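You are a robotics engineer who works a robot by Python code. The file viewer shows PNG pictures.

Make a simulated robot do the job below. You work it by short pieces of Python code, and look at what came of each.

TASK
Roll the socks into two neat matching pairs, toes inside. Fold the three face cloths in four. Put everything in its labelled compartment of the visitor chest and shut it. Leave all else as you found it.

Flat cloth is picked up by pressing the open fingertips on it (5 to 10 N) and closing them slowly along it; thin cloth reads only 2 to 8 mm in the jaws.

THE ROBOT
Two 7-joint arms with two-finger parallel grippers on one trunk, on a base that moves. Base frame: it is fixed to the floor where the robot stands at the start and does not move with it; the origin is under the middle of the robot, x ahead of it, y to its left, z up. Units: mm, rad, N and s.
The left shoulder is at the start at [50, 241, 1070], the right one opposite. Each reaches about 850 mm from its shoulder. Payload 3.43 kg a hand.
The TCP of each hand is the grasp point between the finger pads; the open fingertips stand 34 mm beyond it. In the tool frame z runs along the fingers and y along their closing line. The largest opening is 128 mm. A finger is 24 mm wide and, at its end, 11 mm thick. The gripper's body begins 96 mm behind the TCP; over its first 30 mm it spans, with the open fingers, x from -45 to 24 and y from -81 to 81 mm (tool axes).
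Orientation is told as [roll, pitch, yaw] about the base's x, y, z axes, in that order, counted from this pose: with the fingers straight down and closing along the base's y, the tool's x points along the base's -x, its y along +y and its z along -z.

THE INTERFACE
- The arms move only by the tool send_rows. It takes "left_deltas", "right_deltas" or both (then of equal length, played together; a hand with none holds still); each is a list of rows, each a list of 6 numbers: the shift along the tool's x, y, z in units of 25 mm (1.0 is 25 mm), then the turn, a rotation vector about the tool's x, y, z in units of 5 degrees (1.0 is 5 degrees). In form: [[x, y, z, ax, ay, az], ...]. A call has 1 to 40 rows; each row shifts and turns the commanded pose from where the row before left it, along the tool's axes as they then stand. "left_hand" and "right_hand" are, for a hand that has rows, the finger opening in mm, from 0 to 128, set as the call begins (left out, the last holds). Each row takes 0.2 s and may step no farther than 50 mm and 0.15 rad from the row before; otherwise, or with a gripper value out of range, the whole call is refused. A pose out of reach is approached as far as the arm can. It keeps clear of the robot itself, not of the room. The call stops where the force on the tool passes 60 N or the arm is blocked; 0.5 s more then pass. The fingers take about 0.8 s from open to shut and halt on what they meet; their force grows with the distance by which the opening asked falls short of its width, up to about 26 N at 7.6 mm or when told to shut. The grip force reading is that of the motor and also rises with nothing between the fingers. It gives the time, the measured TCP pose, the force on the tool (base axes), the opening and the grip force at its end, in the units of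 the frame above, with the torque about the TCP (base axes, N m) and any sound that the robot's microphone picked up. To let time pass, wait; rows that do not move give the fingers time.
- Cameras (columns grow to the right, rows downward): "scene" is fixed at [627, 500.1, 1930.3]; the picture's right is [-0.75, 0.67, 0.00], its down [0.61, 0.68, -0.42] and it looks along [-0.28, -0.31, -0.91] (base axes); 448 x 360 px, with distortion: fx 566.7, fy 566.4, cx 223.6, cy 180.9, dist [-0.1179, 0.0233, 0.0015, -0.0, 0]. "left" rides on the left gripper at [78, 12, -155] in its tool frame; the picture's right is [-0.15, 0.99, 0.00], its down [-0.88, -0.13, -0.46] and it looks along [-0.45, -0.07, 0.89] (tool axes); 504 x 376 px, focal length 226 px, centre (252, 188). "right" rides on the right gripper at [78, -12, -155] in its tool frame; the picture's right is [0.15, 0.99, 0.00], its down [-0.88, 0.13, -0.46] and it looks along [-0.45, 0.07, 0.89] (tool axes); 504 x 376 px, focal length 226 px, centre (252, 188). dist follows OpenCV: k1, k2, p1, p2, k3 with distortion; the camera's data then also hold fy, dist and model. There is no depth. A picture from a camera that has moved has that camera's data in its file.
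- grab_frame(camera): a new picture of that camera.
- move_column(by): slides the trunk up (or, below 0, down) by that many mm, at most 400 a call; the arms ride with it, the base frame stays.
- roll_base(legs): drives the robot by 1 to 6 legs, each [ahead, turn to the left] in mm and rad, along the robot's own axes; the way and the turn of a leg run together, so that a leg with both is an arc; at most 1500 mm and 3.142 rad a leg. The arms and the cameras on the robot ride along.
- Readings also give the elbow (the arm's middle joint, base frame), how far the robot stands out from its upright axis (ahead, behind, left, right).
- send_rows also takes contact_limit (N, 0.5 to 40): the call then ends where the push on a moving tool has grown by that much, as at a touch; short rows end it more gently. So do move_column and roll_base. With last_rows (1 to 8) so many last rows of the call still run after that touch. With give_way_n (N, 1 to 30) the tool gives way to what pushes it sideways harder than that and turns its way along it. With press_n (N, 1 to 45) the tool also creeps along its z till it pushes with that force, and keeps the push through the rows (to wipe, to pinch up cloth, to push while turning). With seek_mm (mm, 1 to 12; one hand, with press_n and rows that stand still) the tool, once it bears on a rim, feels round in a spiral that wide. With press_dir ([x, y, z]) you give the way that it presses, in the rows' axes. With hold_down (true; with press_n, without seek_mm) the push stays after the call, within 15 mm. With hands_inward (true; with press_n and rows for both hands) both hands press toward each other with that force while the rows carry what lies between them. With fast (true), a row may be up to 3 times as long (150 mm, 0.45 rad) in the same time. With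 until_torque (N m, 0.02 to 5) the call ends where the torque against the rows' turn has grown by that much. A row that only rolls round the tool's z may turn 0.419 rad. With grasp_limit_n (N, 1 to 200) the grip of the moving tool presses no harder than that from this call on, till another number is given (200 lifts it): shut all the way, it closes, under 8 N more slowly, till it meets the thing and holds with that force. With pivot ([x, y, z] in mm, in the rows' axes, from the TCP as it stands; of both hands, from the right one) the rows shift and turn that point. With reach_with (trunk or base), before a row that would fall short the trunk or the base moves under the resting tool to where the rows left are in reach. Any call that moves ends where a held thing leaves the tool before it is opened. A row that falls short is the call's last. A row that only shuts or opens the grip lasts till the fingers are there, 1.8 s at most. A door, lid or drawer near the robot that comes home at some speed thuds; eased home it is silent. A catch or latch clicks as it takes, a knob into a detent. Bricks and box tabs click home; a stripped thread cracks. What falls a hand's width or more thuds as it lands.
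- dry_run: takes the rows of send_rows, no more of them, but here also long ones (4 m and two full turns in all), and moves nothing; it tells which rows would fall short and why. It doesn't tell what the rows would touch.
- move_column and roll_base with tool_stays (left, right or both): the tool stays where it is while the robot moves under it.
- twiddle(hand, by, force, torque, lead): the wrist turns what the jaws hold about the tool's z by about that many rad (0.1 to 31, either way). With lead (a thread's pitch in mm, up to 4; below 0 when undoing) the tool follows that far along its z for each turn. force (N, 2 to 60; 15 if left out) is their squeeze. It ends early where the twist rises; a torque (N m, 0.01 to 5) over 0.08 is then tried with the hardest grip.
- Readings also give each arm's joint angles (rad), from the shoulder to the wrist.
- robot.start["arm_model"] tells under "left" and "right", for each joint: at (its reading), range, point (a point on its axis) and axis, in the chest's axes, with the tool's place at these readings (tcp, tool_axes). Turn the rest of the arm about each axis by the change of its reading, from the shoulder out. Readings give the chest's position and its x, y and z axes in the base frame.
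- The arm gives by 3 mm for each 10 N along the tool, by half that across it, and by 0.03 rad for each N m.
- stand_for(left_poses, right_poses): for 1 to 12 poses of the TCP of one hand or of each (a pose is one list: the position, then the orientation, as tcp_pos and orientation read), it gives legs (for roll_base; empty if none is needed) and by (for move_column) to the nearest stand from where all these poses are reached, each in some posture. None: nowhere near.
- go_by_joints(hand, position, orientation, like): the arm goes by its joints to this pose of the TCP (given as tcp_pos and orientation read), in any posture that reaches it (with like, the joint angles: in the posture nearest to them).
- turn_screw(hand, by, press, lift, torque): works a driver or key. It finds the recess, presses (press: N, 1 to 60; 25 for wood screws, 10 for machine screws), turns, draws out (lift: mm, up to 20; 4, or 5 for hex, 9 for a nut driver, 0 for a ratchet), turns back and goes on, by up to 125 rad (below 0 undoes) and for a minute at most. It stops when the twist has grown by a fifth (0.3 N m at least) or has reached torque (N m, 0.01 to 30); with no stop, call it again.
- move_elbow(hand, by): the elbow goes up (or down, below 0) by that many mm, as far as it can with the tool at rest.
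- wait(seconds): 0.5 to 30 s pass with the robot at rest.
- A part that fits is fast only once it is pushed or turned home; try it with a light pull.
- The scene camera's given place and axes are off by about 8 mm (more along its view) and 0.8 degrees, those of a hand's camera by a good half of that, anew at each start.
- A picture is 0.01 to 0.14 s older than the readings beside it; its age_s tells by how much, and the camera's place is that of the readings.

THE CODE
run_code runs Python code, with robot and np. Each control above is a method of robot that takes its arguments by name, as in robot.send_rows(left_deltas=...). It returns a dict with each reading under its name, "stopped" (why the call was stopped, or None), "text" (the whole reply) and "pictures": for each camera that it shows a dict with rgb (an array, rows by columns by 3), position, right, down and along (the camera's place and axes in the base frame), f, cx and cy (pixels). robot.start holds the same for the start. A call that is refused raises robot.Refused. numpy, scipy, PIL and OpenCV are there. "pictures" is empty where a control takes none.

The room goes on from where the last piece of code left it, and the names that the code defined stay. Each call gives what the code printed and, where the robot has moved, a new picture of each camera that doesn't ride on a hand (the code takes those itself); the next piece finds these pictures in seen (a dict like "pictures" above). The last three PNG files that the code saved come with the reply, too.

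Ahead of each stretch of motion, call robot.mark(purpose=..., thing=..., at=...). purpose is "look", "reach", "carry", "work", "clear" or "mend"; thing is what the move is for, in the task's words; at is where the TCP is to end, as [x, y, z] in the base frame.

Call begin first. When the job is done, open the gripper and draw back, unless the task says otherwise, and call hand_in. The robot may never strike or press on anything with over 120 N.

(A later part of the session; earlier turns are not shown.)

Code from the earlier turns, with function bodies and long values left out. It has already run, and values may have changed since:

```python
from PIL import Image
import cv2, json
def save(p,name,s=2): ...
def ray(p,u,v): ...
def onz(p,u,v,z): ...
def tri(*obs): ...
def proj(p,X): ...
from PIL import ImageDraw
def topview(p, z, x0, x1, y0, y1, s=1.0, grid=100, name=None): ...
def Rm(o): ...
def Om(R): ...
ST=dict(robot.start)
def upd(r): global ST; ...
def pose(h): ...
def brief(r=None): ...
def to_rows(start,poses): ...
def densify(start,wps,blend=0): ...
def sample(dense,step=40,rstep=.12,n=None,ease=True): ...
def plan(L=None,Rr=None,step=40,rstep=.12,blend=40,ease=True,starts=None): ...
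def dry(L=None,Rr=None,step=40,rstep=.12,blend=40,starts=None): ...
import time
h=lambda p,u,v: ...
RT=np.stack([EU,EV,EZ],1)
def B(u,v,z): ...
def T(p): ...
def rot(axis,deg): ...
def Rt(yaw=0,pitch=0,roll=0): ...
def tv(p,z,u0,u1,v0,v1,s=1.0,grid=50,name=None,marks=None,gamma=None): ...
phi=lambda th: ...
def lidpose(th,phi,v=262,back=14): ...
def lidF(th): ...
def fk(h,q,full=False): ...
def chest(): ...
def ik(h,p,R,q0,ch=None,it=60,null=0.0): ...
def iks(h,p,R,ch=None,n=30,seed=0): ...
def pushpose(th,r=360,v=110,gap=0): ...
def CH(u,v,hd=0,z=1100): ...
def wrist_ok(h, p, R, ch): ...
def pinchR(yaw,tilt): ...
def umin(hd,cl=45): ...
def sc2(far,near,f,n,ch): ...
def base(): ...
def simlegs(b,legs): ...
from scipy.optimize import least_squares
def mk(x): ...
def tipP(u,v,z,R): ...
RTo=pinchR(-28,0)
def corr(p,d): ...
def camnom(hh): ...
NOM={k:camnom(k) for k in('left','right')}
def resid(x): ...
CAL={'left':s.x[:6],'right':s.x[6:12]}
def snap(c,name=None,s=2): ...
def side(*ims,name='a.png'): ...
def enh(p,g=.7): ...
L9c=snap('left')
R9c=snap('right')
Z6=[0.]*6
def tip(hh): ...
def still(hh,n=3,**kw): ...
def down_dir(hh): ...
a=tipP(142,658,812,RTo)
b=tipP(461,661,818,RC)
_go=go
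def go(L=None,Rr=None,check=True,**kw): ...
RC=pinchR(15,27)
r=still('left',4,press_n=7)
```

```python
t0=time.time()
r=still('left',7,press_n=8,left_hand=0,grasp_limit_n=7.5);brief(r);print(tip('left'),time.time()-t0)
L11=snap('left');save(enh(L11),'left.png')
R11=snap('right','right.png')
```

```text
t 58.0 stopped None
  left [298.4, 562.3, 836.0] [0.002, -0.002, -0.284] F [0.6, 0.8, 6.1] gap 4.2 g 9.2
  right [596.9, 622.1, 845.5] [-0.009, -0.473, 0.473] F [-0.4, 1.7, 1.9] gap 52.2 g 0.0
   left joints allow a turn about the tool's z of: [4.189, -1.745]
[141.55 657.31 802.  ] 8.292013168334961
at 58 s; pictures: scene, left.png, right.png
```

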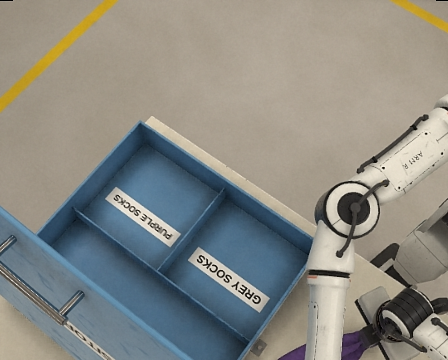

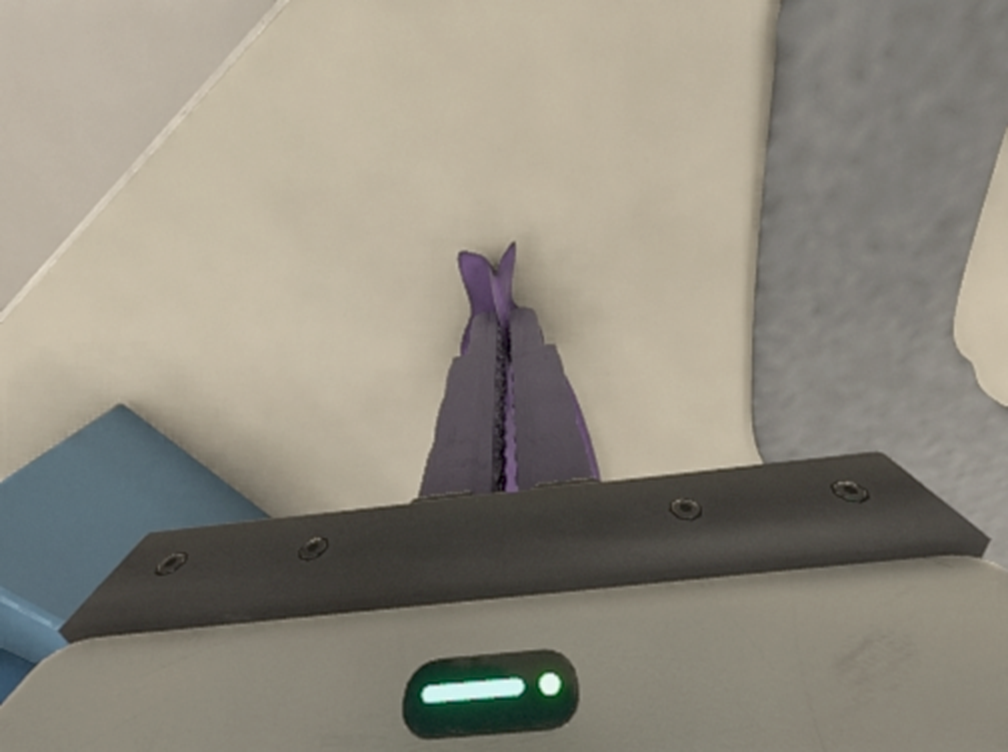

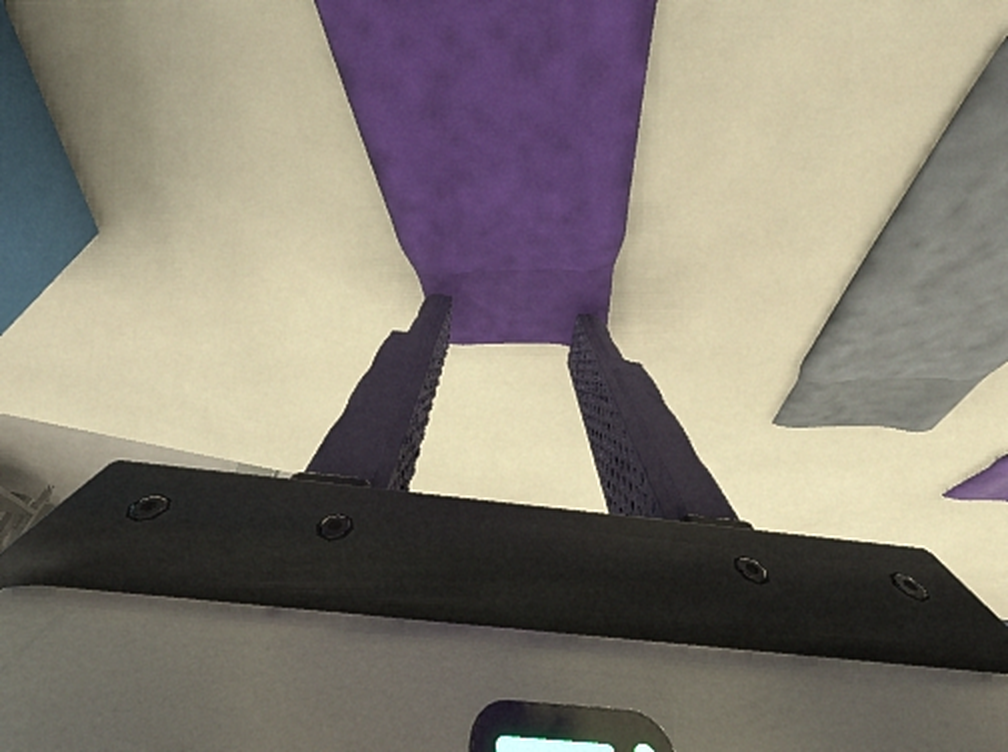

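```python
r=go(Rr=[tipP(461,660,800,RC)],step=3,ease=False,contact_limit=5,quiet=True);print(tip('right'))
r=still('right',2,press_n=8,press_dir=down_dir('right'));print(tip('right'),ST['right_contact_force'])
r=still('right',4,press_n=8,press_dir=down_dir('right'),right_hand=0,grasp_limit_n=7.5);brief(r);print(tip('right'))
R12=snap('right','right.png')
```

```text
t 59.8 stopped stopped in row 6 (right hand): the force on the tool changed by as much as was asked; the commanded pose now lies on the row's line, as far along as the tool got
  left [298.2, 562.4, 836.6] [0.002, 0.002, -0.285] F [0.2, 0.9, 2.1] gap 4.2 g 9.7
  right [597.6, 622.3, 838.1] [0.002, -0.478, 0.468] F [-0.3, 1.4, 3.0] gap 52.2 g 0.0
   right joints allow a turn about the tool's z of: [5.934, -0.175] | stopped in row 6 (right hand): the force on the tool changed by as much as was asked; the commanded pose now lies on the row's line, as far along as the tool got
[461.68 660.06 807.91]
[461.61 660.06 807.7 ] [0.2, 1.6, 6.7]
t 65.0 stopped None
  left [298.3, 562.4, 836.3] [0.002, 0.0, -0.285] F [0.4, 0.6, 3.6] gap 4.2 g 9.4
  right [597.7, 622.4, 837.8] [-0.005, -0.478, 0.468] F [0.3, 0.6, 7.5] gap 5.1 g 8.4
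   right joints allow a turn about the tool's z of: [5.934, -0.175]
[461.86 659.91 807.61]
at 65 s; pictures: scene, right.png
```

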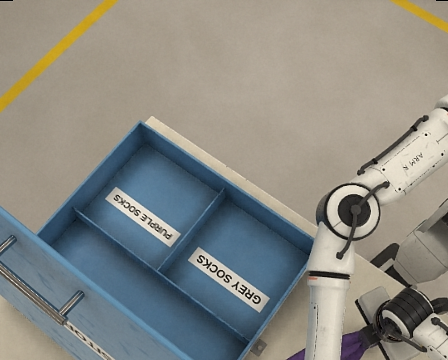

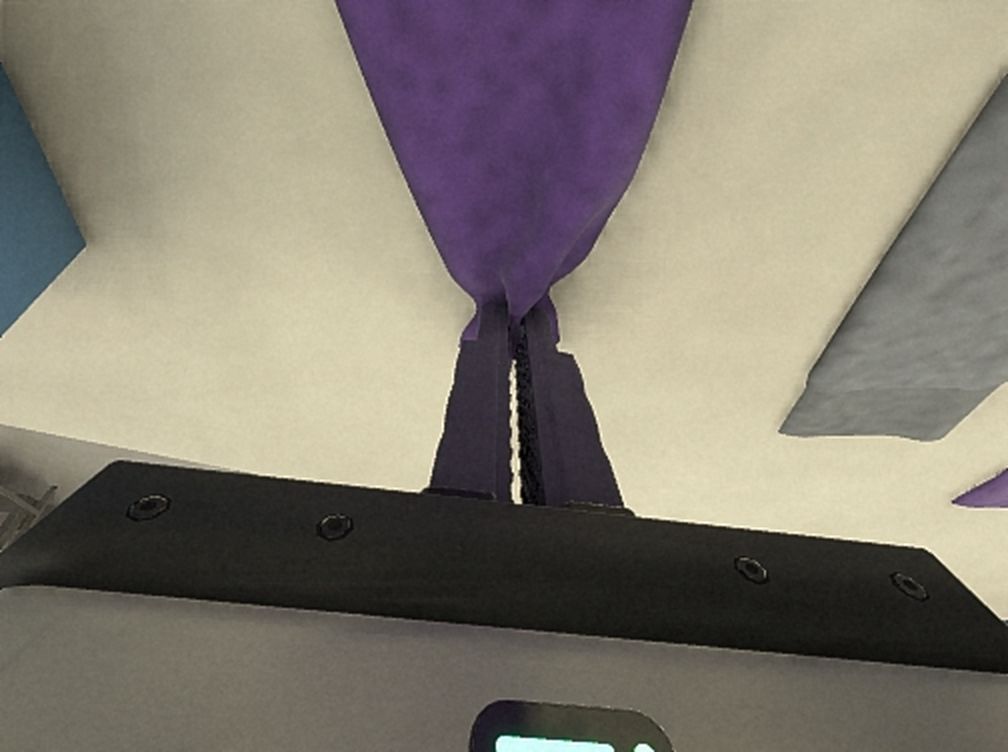

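```python
robot.mark(purpose='carry',thing='first purple sock',at=list(B(138,1040,840)))
go(L=[tipP(143,662,860,RTo),tipP(140,700,965,RTo)],Rr=[tipP(459,662,865,RC),tipP(455,675,970,RC)],step=30)
L13=snap('left','left.png');R13=snap('right','right.png')
```

```text
t 66.9 stopped None
  left [288.5, 604.6, 998.7] [0.0, -0.002, -0.285] F [0.6, -0.9, 0.0] gap 4.2 g 9.3
  right [588.3, 636.1, 995.7] [0.004, -0.469, 0.464] F [0.9, 1.1, -1.3] gap 4.8 g 8.9
   left joints allow a turn about the tool's z of: [4.363, -2.269] | right joints allow a turn about the tool's z of: [5.76, -0.175]
at 67 s; pictures: scene, left.png, right.png
```

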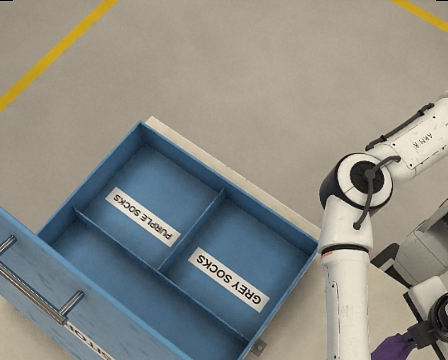

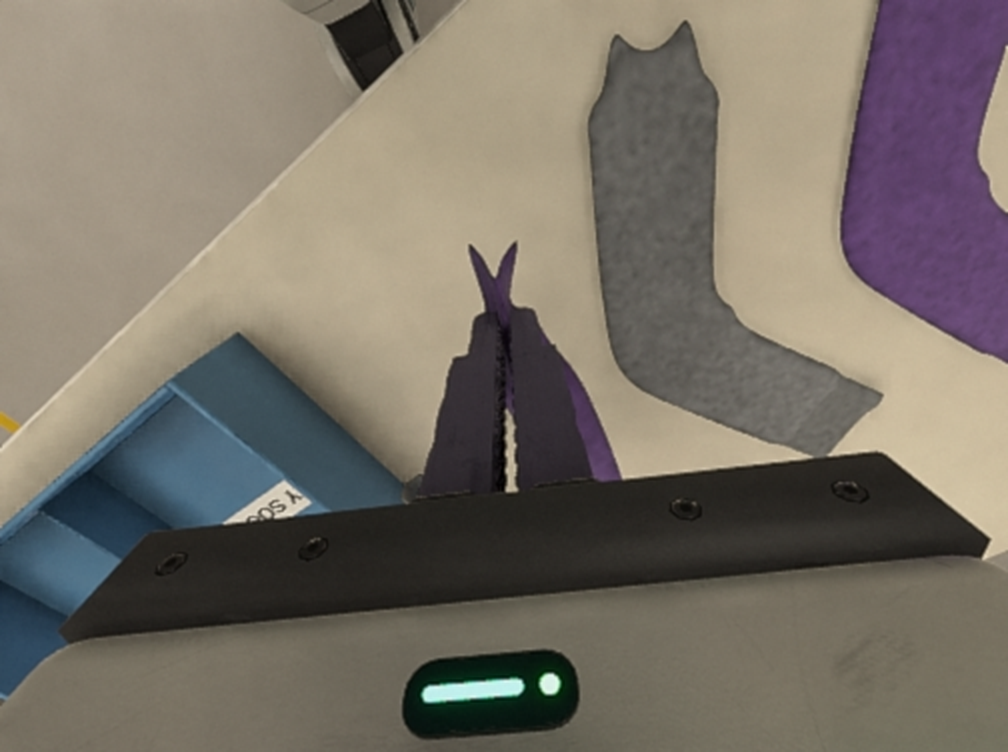

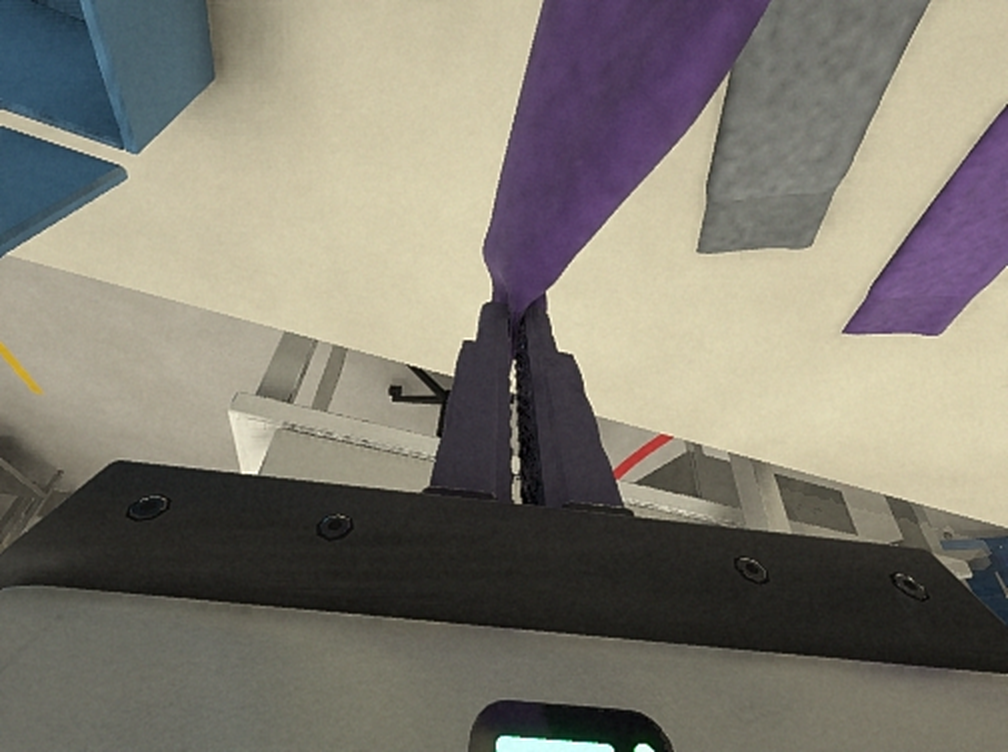

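```python
r=upd(robot.roll_base(legs=[[0,float(np.radians(34))]]));brief(r);print(base(),tip('left'),tip('right'))
RC2=pinchR(29,28)
dry(L=[tipP(138,985,925,RTo),tipP(138,1040,808,RTo)],Rr=[tipP(457,985,930,RC2),tipP(458,1040,813,RC2)])
L14=snap('left','left.png');R14=snap('right','right.png')
```

```text
t 69.6 stopped None
  left [259.7, 816.8, 998.2] [0.0, -0.002, 0.309] F [-0.7, 0.3, 0.9] gap 4.2 g 8.6
  right [491.1, 1011.1, 995.0] [0.002, -0.463, 1.058] F [-1.8, 0.8, -0.6] gap 4.8 g 8.6
[-203.55  829.57   19.84] [154.79 914.37 964.2 ] [ 430.37 1069.68  964.58]
every row is in reach
at 70 s; pictures: scene, left.png, right.png
```

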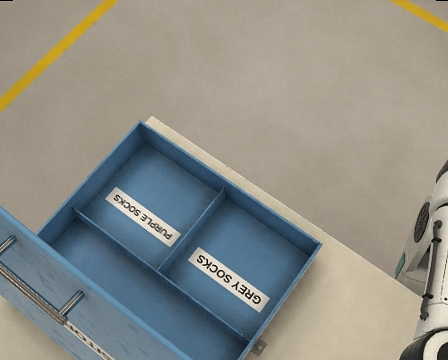

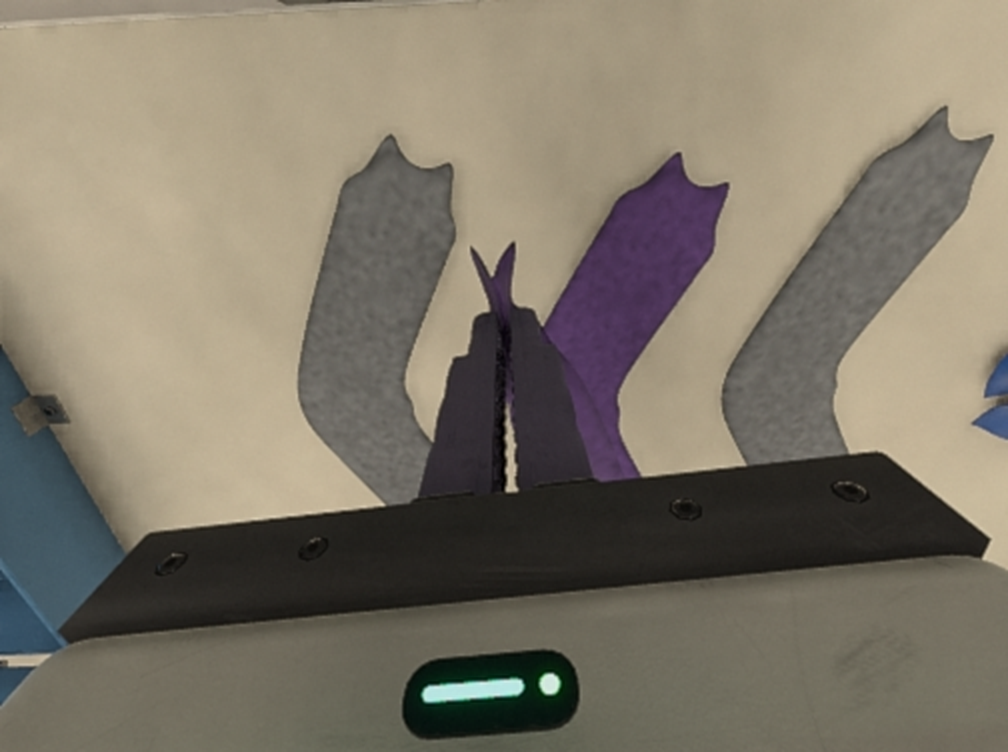

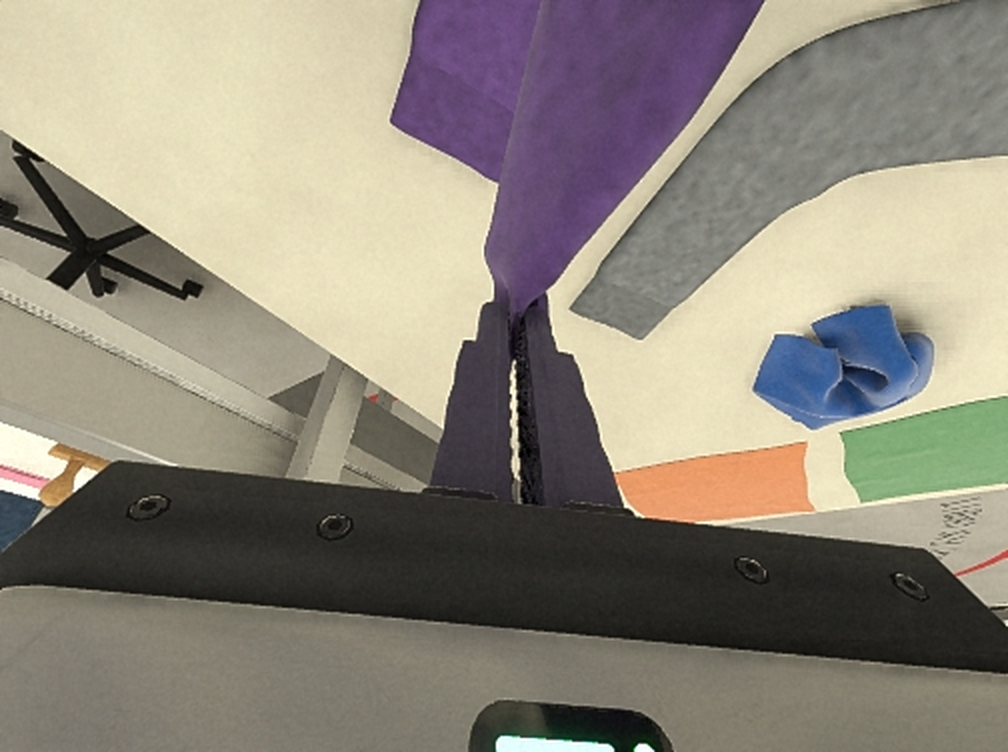

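```python
RC2=pinchR(18,27)
arc=[(925,940),(985,905),(1025,862),(1040,809)]
go(L=[tipP(138,v,z,RTo) for v,z in arc],Rr=[tipP(457,v+1,z+5,RC2) for v,z in arc],step=22,blend=30)
print(tip('left'),tip('right'))
L15=snap('left');save(enh(L15),'left.png');R15=snap('right','right.png')
```

```text
t 74.3 stopped None
  left [218.0, 936.4, 842.9] [0.0, 0.0, -0.281] F [-0.3, 0.2, 2.8] gap 4.2 g 9.1
  right [516.9, 993.9, 845.0] [-0.005, -0.475, 0.52] F [-0.9, 1.2, 1.5] gap 4.8 g 8.3
   left joints allow a turn about the tool's z of: [3.491, -2.443] | right joints allow a turn about the tool's z of: [5.236, -0.873]
[ 137.92 1039.91  808.9 ] [ 457.1  1040.82  814.76]
at 74 s; pictures: scene, left.png, right.png
```

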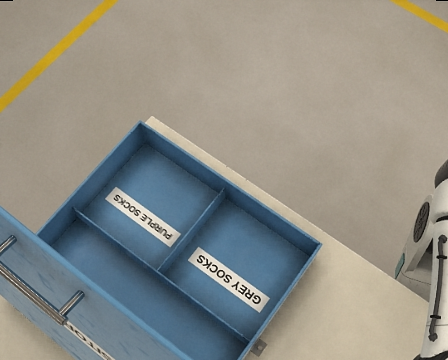

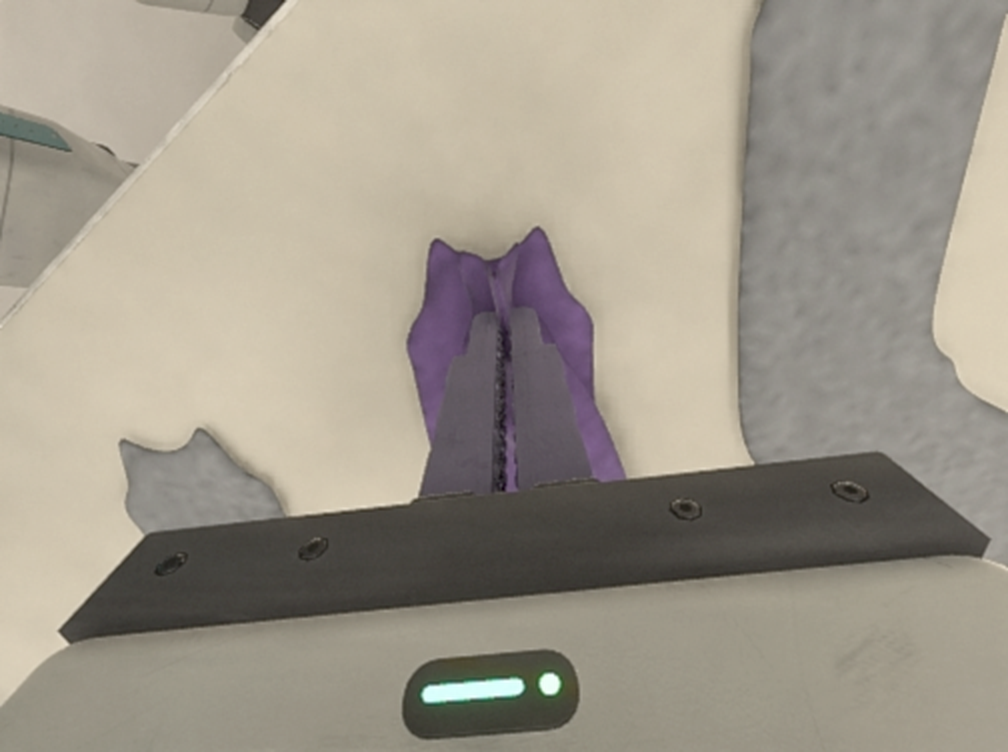

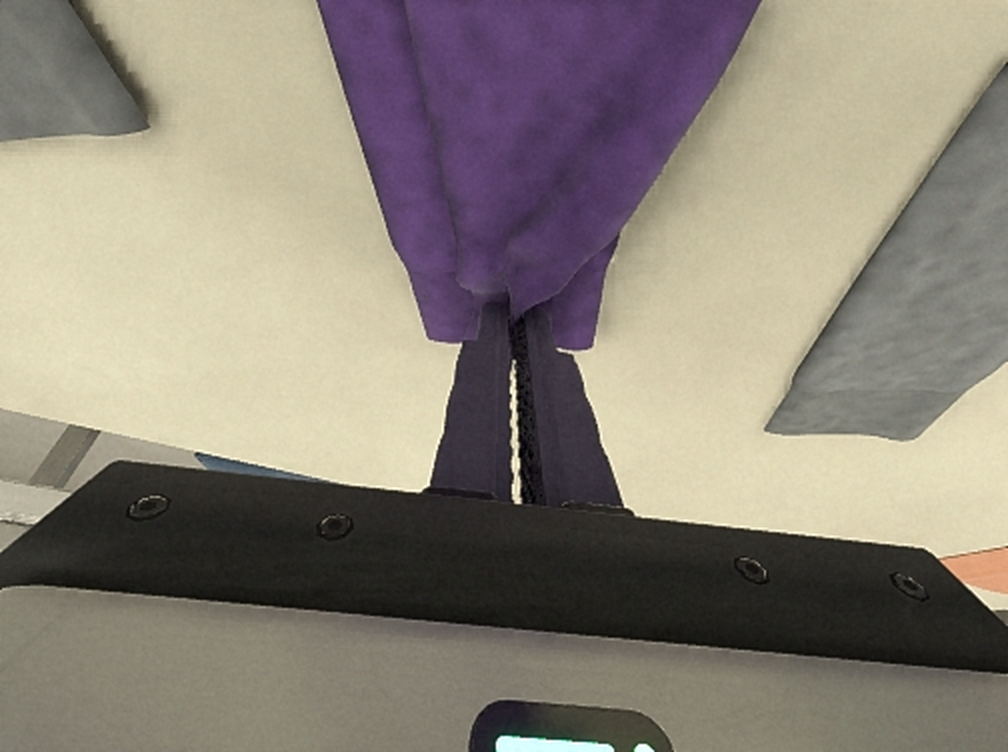

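```python
OUT=np.array([(91,655),(120,617),(265,540),(298,533),(335,543),(452,604),(500,634),(463,706),(325,635),(285,630),(160,692),(112,694)],float)
side(tv(enh(L15),805,60,520,880,1130,2.2,20,marks=OUT+[-4,381]),tv(enh(R15),806,60,520,880,1130,2.2,20,marks=OUT+[-4,381]))
```

```text
Traceback (most recent call last):
  File "code37", line 3, in <module>
    side(tv(enh(L15),805,60,520,880,1130,2.2,20,marks=OUT+[-4,381]),tv(enh(R15),806,60,520,880,1130,2.2,20,marks=OUT+[-4,381]))
         ~~^^^^^^^^^^^^^^^^^^^^^^^^^^^^^^^^^^^^^^^^^^^^^^^^^^^^^^^^
  File "code7", line 26, in tv
    for m in marks or []:
             ^^^^^^^^^^^
ValueError: The truth value of an array with more than one element is ambiguous. Use a.any() or a.all()
at 74 s; pictures: none, as the robot has not moved
```

```python
mk_=list(OUT+[-4,381])
side(tv(enh(L15),805,60,520,880,1130,2.2,20,marks=mk_),tv(enh(R15),806,60,520,880,1130,2.2,20,marks=mk_))
```

```text
at 74 s; pictures: a.png
```

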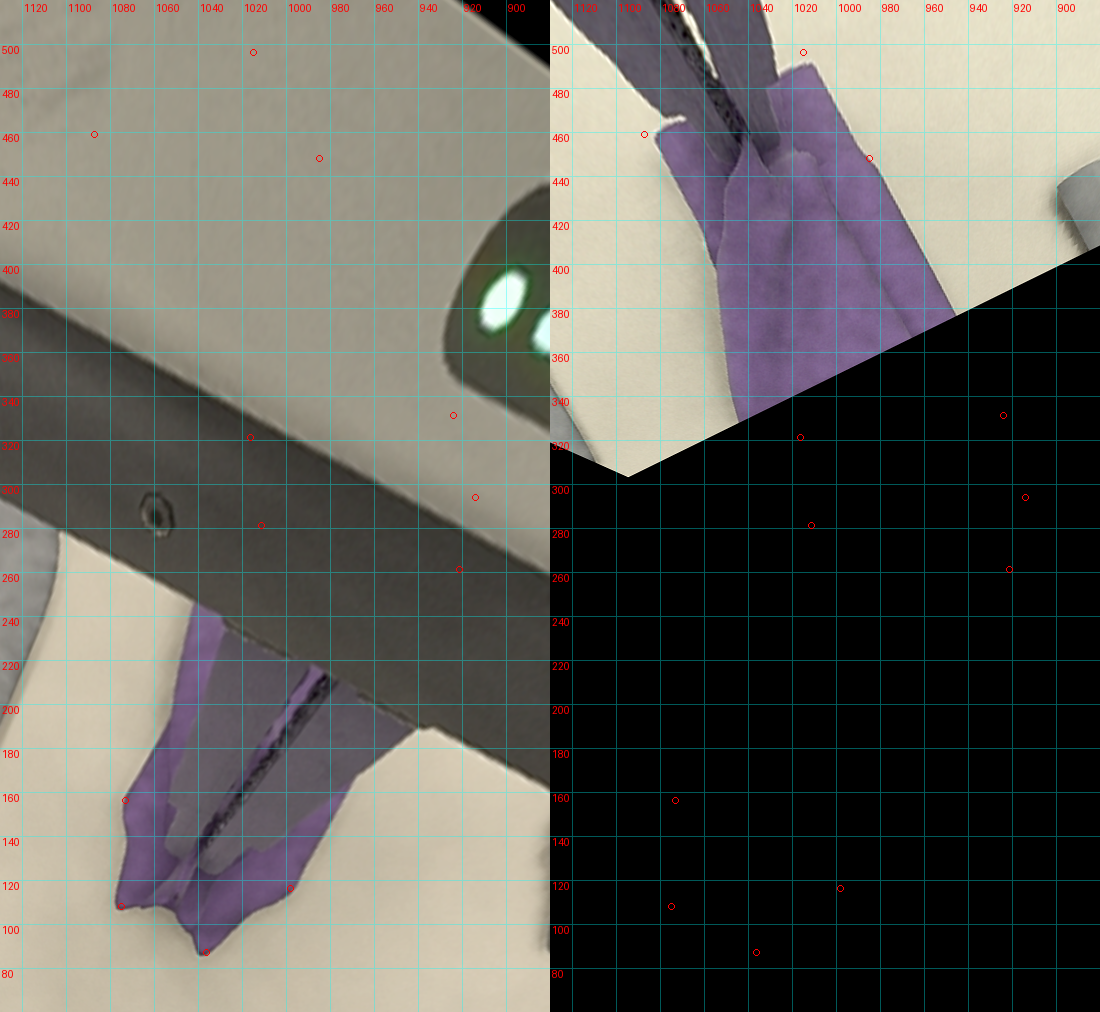

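```python
go(L=[tipP(137,1039,805,RTo)],Rr=[tipP(459,1041,810.5,RC2)],quiet=True);print(ST['left_contact_force'],ST['right_contact_force'])
robot.mark(purpose='clear',thing='first purple sock',at=list(B(190,1040,1000)))
r=still(['left','right'],3,left_hand=56,right_hand=56);brief(r)
L16=snap('left');R16=snap('right')
go(L=[tipP(137,1039,850,RTo),tipP(200,1060,960,pinchR(-28,0))],Rr=[tipP(459,1041,855,RC2),tipP(330,740,960,pinchR(10,10))],step=45)
L17=snap('left');R17=snap('right')
side(Image.fromarray(enh(L16)['rgb']),Image.fromarray(R16['rgb']),name='b.png')
side(Image.fromarray(enh(L17)['rgb']),Image.fromarray(R17['rgb']),name='c.png')
side(tv(enh(L17),805,60,520,880,1130,2.2,20,marks=mk_),tv(enh(R17),805,60,520,880,1130,2.2,20,marks=mk_))
```

```text
[0.2, 0.8, 2.5] [-2.2, 1.0, 1.9]
t 80.4 stopped None
  left [217.4, 935.7, 839.4] [0.002, -0.002, -0.29] F [0.1, 0.5, 1.7] gap 56.4 g 0.0
  right [518.9, 994.0, 840.7] [0.005, -0.471, 0.517] F [-2.1, 2.0, 1.3] gap 56.4 g 0.0
   left joints allow a turn about the tool's z of: [3.491, -2.443] | right joints allow a turn about the tool's z of: [5.236, -0.873]
t 82.9 stopped None
  left [274.8, 967.8, 993.9] [0.002, 0.0, -0.29] F [0.6, 0.2, -0.3] gap 56.7 g 0.0
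  right [459.9, 680.5, 994.0] [0.003, -0.173, 0.37] F [-0.2, 1.0, 1.8] gap 56.4 g 0.1
   left joints allow a turn about the tool's z of: [3.316, -2.967] | right joints allow a turn about the tool's z of: [5.061, -0.873]
at 83 s; pictures: scene, b.png, c.png, a.png
```

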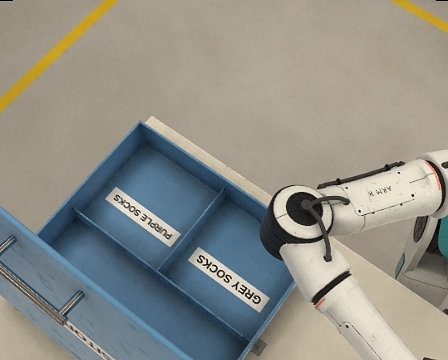

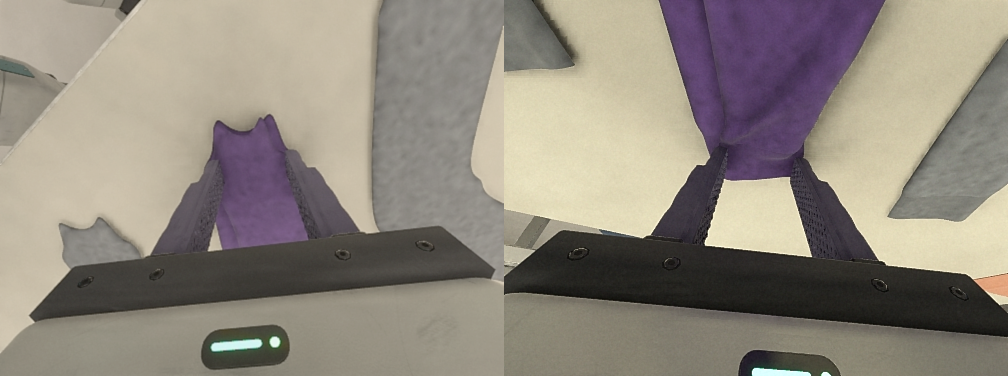

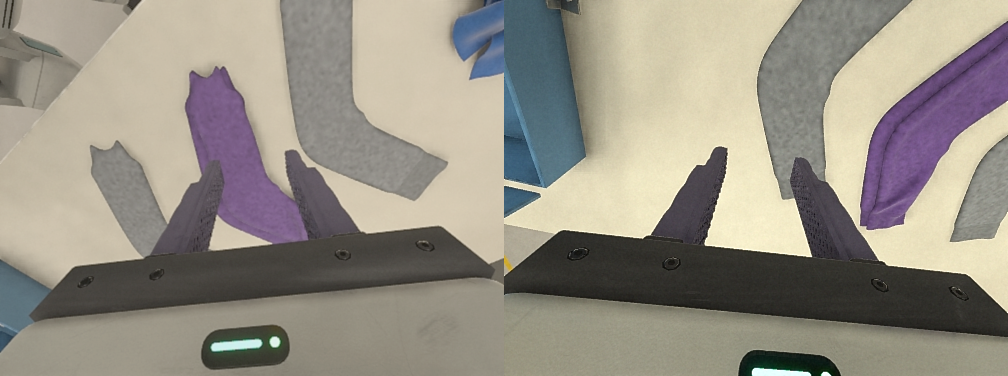

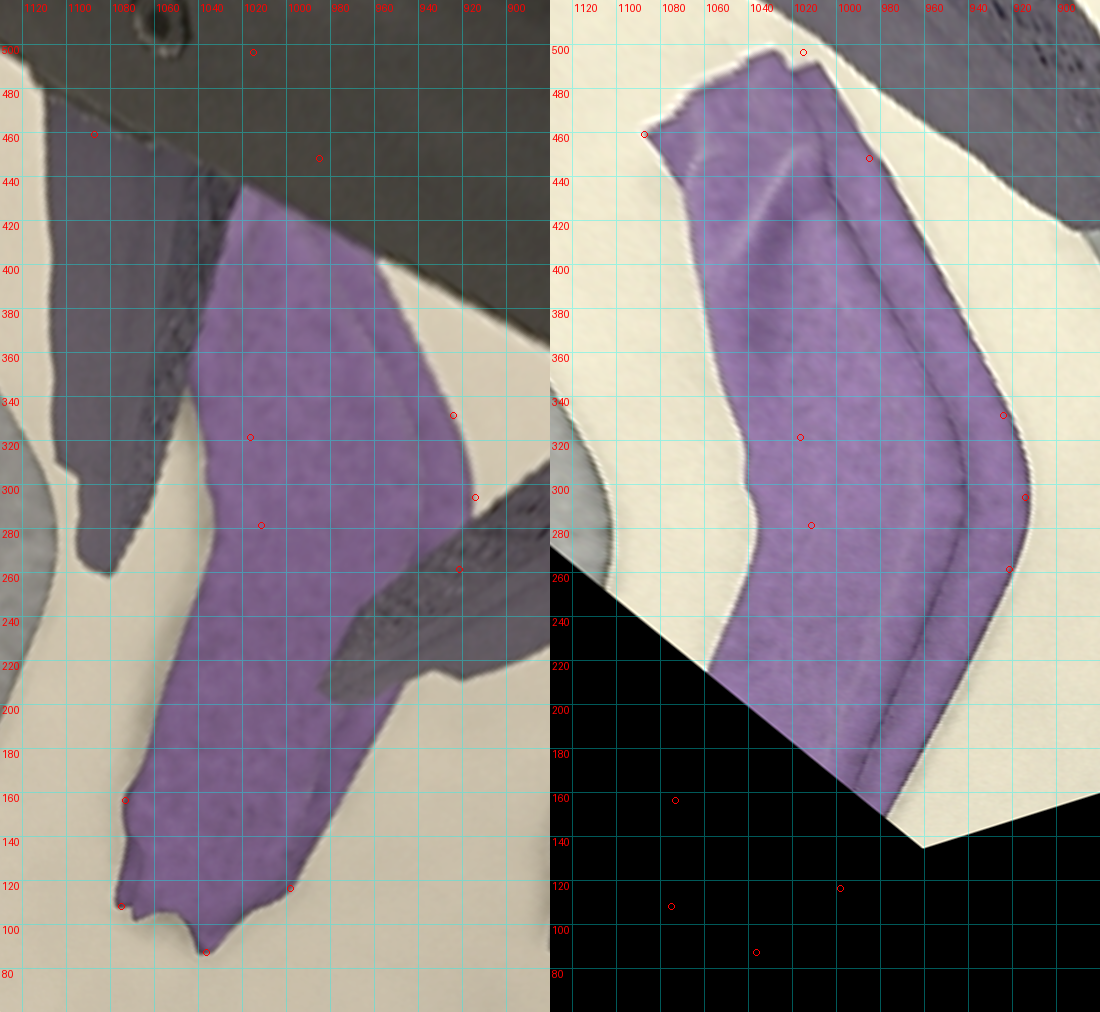

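```python
# finger profile on the plane x=+12 of the tool
c=corr(NOM['right'],CAL['right']);c['rgb']=enh(R15)['rgb']
ys=np.arange(-50,50,.2);zs=np.arange(45,-100,-.2);Zz,Yy=np.meshgrid(zs,ys,indexing='ij')
uv,_=proj(c,np.stack([np.full(Yy.size,12.),Yy.ravel(),Zz.ravel()],1))
im=cv2.remap(c['rgb'],uv[:,0].reshape(Yy.shape).astype('f'),uv[:,1].reshape(Yy.shape).astype('f'),cv2.INTER_CUBIC)
I=Image.fromarray(im);d=ImageDraw.Draw(I)
for z in range(40,-100,-10): d.line([(0,(45-z)*5),(500,(45-z)*5)],fill=(0,200,200));d.text((2,(45-z)*5),str(z),fill=(255,0,0))
for y in range(-40,50,10): d.line([((y+50)*5,0),((y+50)*5,725)],fill=(0,200,200))
I.save('a.png')
cp,cR=chest()
def show(hh,q,ch=None):
    cp,cR=ch or chest();p,R,pts,ax=fk(hh,q,True)
    z=RT.T@cR@R[:,2]
    return 'tcp %s elbow %s az %.0f el %.0f x %s'%(T(cp+cR@p).round(),T(cp+cR@pts[3]).round(),np.degrees(np.arctan2(z[1],z[0])),np.degrees(np.arcsin(z[2])),(RT.T@cR@R[:,0]).round(2))
q=np.array(ST['right_joint angles']);print(q,show('right',q))
for q5,q7 in((0,0),(1,0),(0,1),(-2.8,-2.95),(2.8,2.95)):
    q2=q.copy();q2[4:]=q5,0,q7;p,R,pts,ax=fk('right',q2,True);print(q5,q7,show('right',q2),ax[4]@R[:,2],ax[6]@R[:,2])
```

```text
[ 1.93  0.98 -1.77  1.93 -1.5   1.52 -2.03] tcp [324. 740. 994.] elbow [ 179.  451. 1214.] az 11 el -80 x [-0.97 -0.16 -0.17]
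0 0 tcp [ 352.  959. 1234.] elbow [ 179.  451. 1214.] az 73 el 2 x [ 0.93 -0.29  0.22] 0.9999999930670127 0.9999999999999482
1 0 tcp [ 352.  959. 1234.] elbow [ 179.  451. 1214.] az 73 el 2 x [ 0.69 -0.19 -0.7 ] 0.9999999930670129 0.9999999999999485
0 1 tcp [ 352.  959. 1234.] elbow [ 179.  451. 1214.] az 73 el 2 x [ 0.69 -0.19 -0.7 ] 0.9999999931003892 0.999999999999948
-2.8 -2.95 tcp [ 352.  959. 1234.] elbow [ 179.  451. 1214.] az 73 el 2 x [ 0.91 -0.27 -0.31] 0.9999999930689492 0.9999999999999479
2.8 2.95 tcp [ 352.  959. 1234.] elbow [ 179.  451. 1214.] az 73 el 2 x [ 0.69 -0.23  0.69] 0.9999999930831086 0.9999999999999477
at 83 s; pictures: a.png
```

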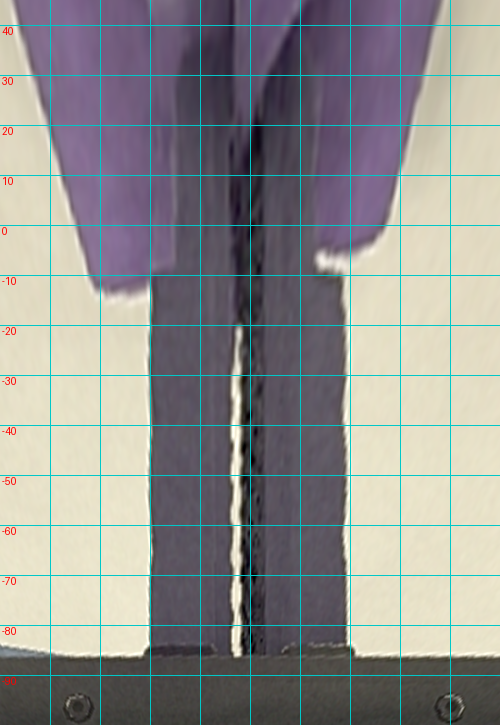

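```python
RP=Rt(-115)
robot.mark(purpose='reach',thing='toes of the purple socks',at=list(B(152,1034,838)))
go(L=[tipP(156,1036,860,RP),tipP(152,1034,811,RP)],left_hand=46,step=40)
def touch(hh,dz=12,F=8):
    p,R=pose(hh);w=[(p-[0,0,dz],R)]
    kw=dict(L=w) if hh=='left' else dict(Rr=w)
    a=plan(step=3,ease=False,**kw)
    r=upd(robot.send_rows(contact_limit=5,**a))
    r=still(hh,2,press_n=F,press_dir=down_dir(hh))
    print('touch',hh,tip(hh),ST[hh+'_contact_force'])
def pinch(hh,F=8,g=7.5):
    r=still(hh,2,press_n=F,press_dir=down_dir(hh),grasp_limit_n=g,**{hh+'_hand':0})
    print('pinch',hh,tip(hh),ST[hh+'_contact_force'],'gap',ST[hh+'_finger_gap'],ST[hh+'_gripper_force'],r['stopped'])
touch('left',F=9)
La=snap('left')
pinch('left',F=9)
Lb=snap('left');Rb=snap('right')
def crop(p,box,s,g=.7): 
    x0,y0,x1,y1=box;return Image.fromarray(enh(p,g)['rgb'][y0:y1,x0:x1]).resize((int((x1-x0)*s),int((y1-y0)*s)),Image.LANCZOS)
side(crop(La,(150,70,350,250),3.3),crop(Lb,(150,70,350,250),3.3))
```

```text
t 86.4 stopped None
  left [233.0, 933.2, 844.9] [-0.004, -0.004, -1.803] F [-0.3, 0.2, 2.5] gap 47.4 g 0.0
  right [459.9, 680.3, 993.9] [0.0, -0.169, 0.37] F [-0.7, 1.8, 1.2] gap 56.4 g 0.0
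   left joints allow a turn about the tool's z of: [1.92, -4.014]
touch left [ 152.52 1033.1   804.  ] [-0.5, 0.5, 7.5]
pinch left [ 152.74 1033.09  803.9 ] [0.4, 0.2, 9.0] gap 6.9 9.3 None
at 92 s; pictures: scene, a.png
```

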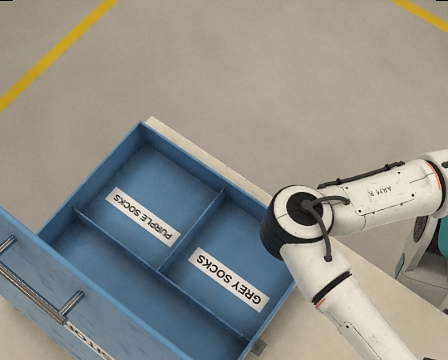

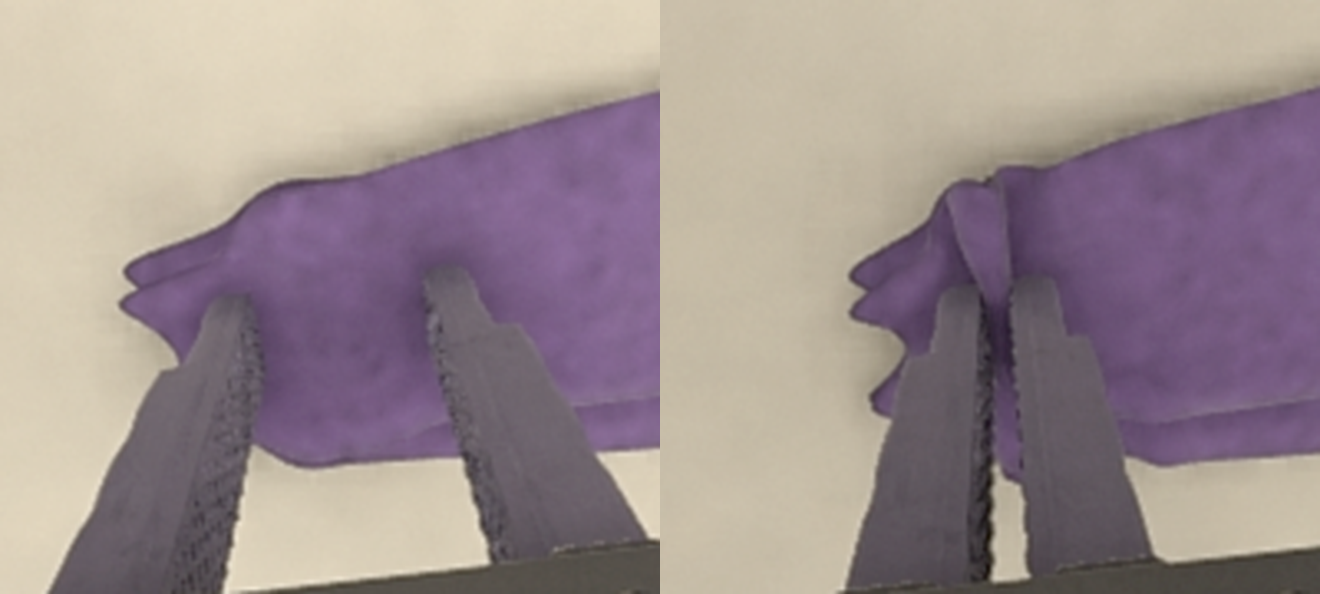

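```python
def spindle(hh,az,el,ch,u=None,v=None,z=None,q0=None):
    "q1..q4 with straight wrist: tool along (az,el); exactly one of u,v,z is left free"
    cp,cR=ch;d=RT@np.array([np.cos(np.radians(el))*np.cos(np.radians(az)),np.cos(np.radians(el))*np.sin(np.radians(az)),np.sin(np.radians(el))])
    def f(x):
        p,R=fk(hh,np.r_[x,0,0,0]);t=T(cp+cR@p)
        return np.r_[(cR@R[:,2]-d)*300,[t[i]-w for i,w in enumerate((u,v,z)) if w is not None]]
    s=least_squares(f,q0 if q0 is not None else [1.0,.3,-1.,1.7]);assert np.abs(s.fun).max()<1,s.fun
    return s.x
def qpose(hh,q,ch=None):
    cp,cR=ch or chest();p,R=fk(hh,q);return cp+cR@p,cR@R
def sum_xup(hh,q4,ch=None):
    R=qpose(hh,np.r_[q4,0,0,0],ch)[1];return np.arctan2(R[2,1],R[2,0])   # q5+q7 at which tool x points up (mod 2 pi)
cp,cR=chest();chH=(np.r_[cp[:2],1225.],cR)
for az,el,v,z in((85,15,1030,1160),(85,0,1030,1160),(85,-25,1020,1100),(85,-18,1040,840),(75,15,1020,1160),(75,-18,1020,840)):
    x=spindle('right',az,el,chH,v=v,z=z);s=sum_xup('right',x,chH)
    print(az,el,x,show('right',np.r_[x,0,0,s],chH),'x up at',np.array([s-2*np.pi,s,s+2*np.pi]))
print(ST['trunk travel left (down, up)'],ST['chest position'])
```

```text
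85 15 [ 0.68  0.66 -0.99  2.09] tcp [ 207. 1030. 1160.] elbow [ 145.  513. 1033.] az 85 el 15 x [-0.02 -0.26  0.97] x up at [-8.48 -2.19  4.09]
85 0 [ 1.29  0.81 -1.44  1.96] tcp [ 271. 1030. 1160.] elbow [ 205.  498. 1164.] az 85 el 0 x [0. 0. 1.] x up at [-8.06 -1.78  4.5 ]
85 -25 [ 2.01  0.65 -2.2   1.95] tcp [ 271. 1020. 1100.] elbow [ 209.  536. 1323.] az 85 el -25 x [0.04 0.42 0.91] x up at [-7.64 -1.36  4.93]
85 -18 [ 0.7   0.58 -1.46  1.63] tcp [ 202. 1040.  840.] elbow [ 143.  538. 1019.] az 85 el -18 x [0.03 0.31 0.95] x up at [-8.62 -2.34  3.94]
75 15 [ 0.69  0.63 -0.89  1.92] tcp [ 299. 1020. 1160.] elbow [ 149.  521. 1033.] az 75 el 15 x [-0.07 -0.25  0.97] x up at [-8.48 -2.2   4.08]
75 -18 [ 0.68  0.58 -1.34  1.51] tcp [ 287. 1020.  840.] elbow [ 142.  536. 1018.] az 75 el -18 x [0.08 0.3  0.95] x up at [-8.58 -2.3   3.99]
[-322.0, 79.0] [-73.3, 663.3, 1150.6]
at 92 s; pictures: none, as the robot has not moved
```

```python
robot.mark(purpose='carry',thing='purple socks',at=list(B(215,1170,1220)))
brief(upd(robot.move_column(by=74)))
W=[tipP(200,1030,1080,Rt(-100)),tipP(215,1050,1170,Rt(-60)),tipP(215,1120,1185,Rt(10)),tipP(218,1165,1185,Rt(85))]
go(L=W,step=35,rstep=.13)
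print(ST['left_joint angles'])
Lc=snap('left');Rc=snap('right');save(enh(Lc),'left.png');save(Rc,'right.png')
```

```text
t 93.7 stopped None
  left [233.1, 933.4, 907.1] [0.0, -0.005, -1.808] F [0.4, 0.6, 0.1] gap 6.6 g 9.5
  right [460.4, 680.6, 1067.7] [0.0, -0.169, 0.37] F [0.2, -0.1, 0.2] gap 56.4 g 0.0
t 100.5 stopped None
  left [272.0, 1074.5, 1220.1] [0.003, -0.002, 1.689] F [0.5, 0.0, -0.3] gap 6.3 g 8.1
  right [460.2, 680.5, 1068.3] [0.002, -0.171, 0.37] F [-0.3, 1.0, 1.0] gap 56.4 g 0.0
   left joints allow a turn about the tool's z of: [4.887, -1.396]
[2.196, 0.452, -1.847, 1.243, 2.093, -1.77, 1.904]
at 101 s; pictures: scene, left.png, right.png
```

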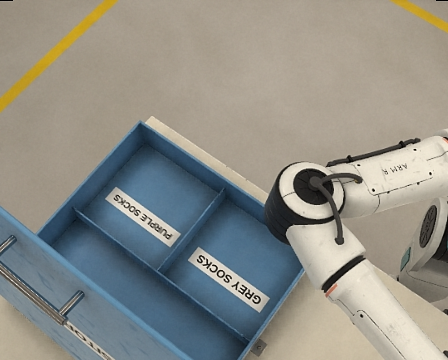

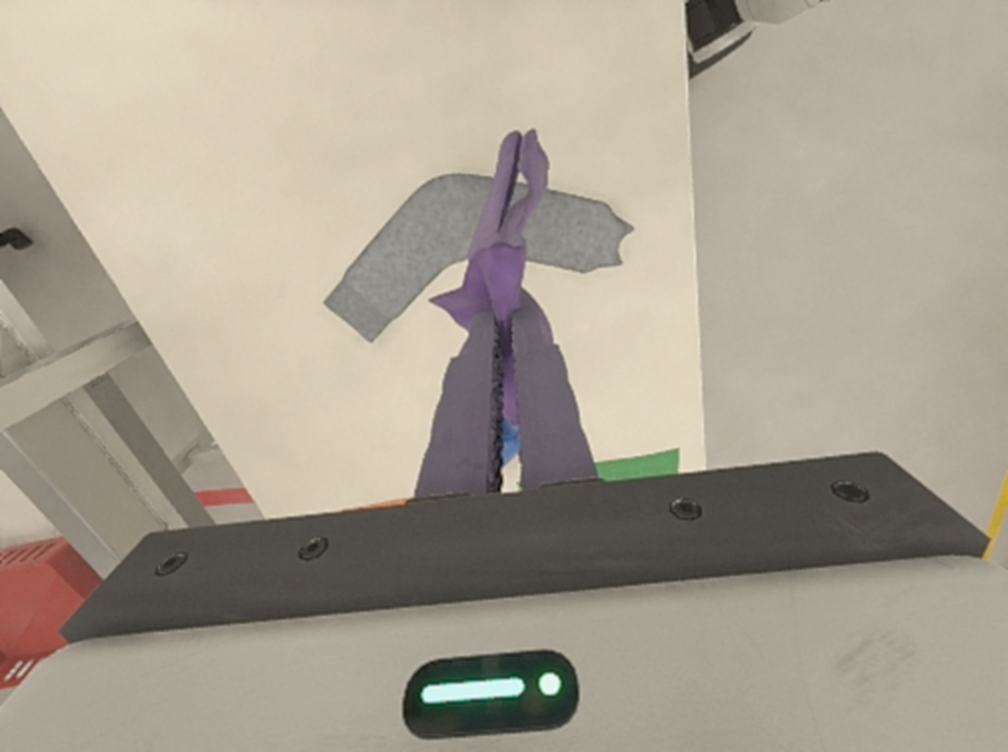

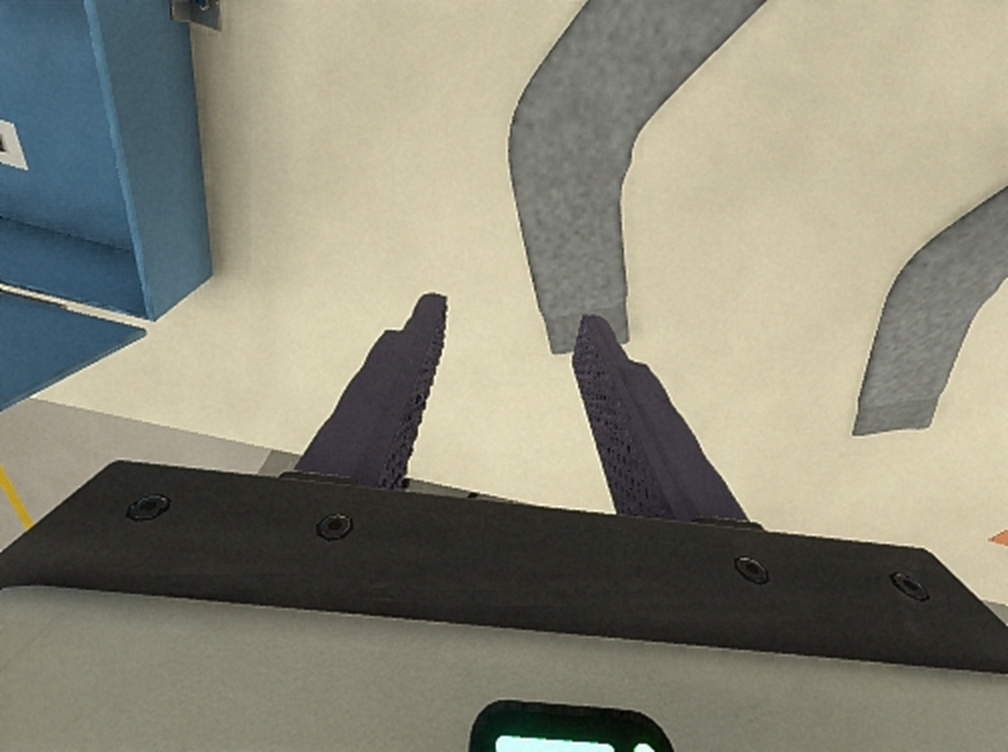

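```python
def jpath(hh,q1,n=8):
    q0=np.array(ST[hh+'_joint angles'])
    for s in np.linspace(0,1,n): print(show(hh,q0+(np.array(q1)-q0)*s))
def goj(hh,q):
    p,R=qpose(hh,q)
    r=upd(robot.go_by_joints(hand=hh,position=[float(x) for x in p],orientation=[float(x) for x in Om(R)],like=[float(x) for x in q]))
    print('t',r['time'],r['stopped'],'q',ST[hh+'_joint angles'],'asked',np.array(q),'tip',tip(hh),'gap',ST[hh+'_finger_gap'],'F',ST[hh+'_contact_force']);return r
x=spindle('right',85,15,chest(),v=1030,z=1160);s0=sum_xup('right',x)-np.pi
qS=np.r_[x,s0*.488,0,s0*.512];jpath('right',qS)
robot.mark(purpose='reach',thing='toes of the purple socks',at=list(qpose('right',qS)[0]))
goj('right',qS)
Rd=snap('right');save(Rd,'right.png');Ld=snap('left');save(enh(Ld),'left.png')
```

```text
tcp [ 324.  740. 1068.] elbow [ 180.  452. 1286.] az 10 el -80 x [-0.97 -0.16 -0.17]
tcp [ 336.  810. 1045.] elbow [ 194.  467. 1258.] az 42 el -70 x [-0.89 -0.33 -0.32]
tcp [ 333.  880. 1034.] elbow [ 203.  480. 1224.] az 57 el -58 x [-0.76 -0.43 -0.49]
tcp [ 317.  944. 1038.] elbow [ 207.  491. 1187.] az 67 el -44 x [-0.6  -0.44 -0.66]
tcp [ 291.  996. 1056.] elbow [ 203.  500. 1148.] az 74 el -30 x [-0.44 -0.36 -0.82]
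tcp [ 262. 1028. 1087.] elbow [ 191.  507. 1108.] az 79 el -15 x [-0.28 -0.2  -0.94]
tcp [ 233. 1039. 1123.] elbow [ 172.  511. 1069.] az 83 el 0 x [-0.13  0.02 -0.99]
tcp [ 207. 1030. 1160.] elbow [ 146.  513. 1033.] az 85 el 15 x [ 0.02  0.26 -0.97]
Traceback (most recent call last):
  File "code44", line 12, in <module>
    goj('right',qS)
    ~~~^^^^^^^^^^^^
  File "code44", line 7, in goj
    r=upd(robot.go_by_joints(hand=hh,position=[float(x) for x in p],orientation=[float(x) for x in Om(R)],like=[float(x) for x in q]))
          ~~~~~~~~~~~~~~~~~~^^^^^^^^^^^^^^^^^^^^^^^^^^^^^^^^^^^^^^^^^^^^^^^^^^^^^^^^^^^^^^^^^^^^^^^^^^^^^^^^^^^^^^^^^^^^^^^^^^^^^^^^^
Refused: it found no way there; nothing moved
at 101 s; pictures: scene
```

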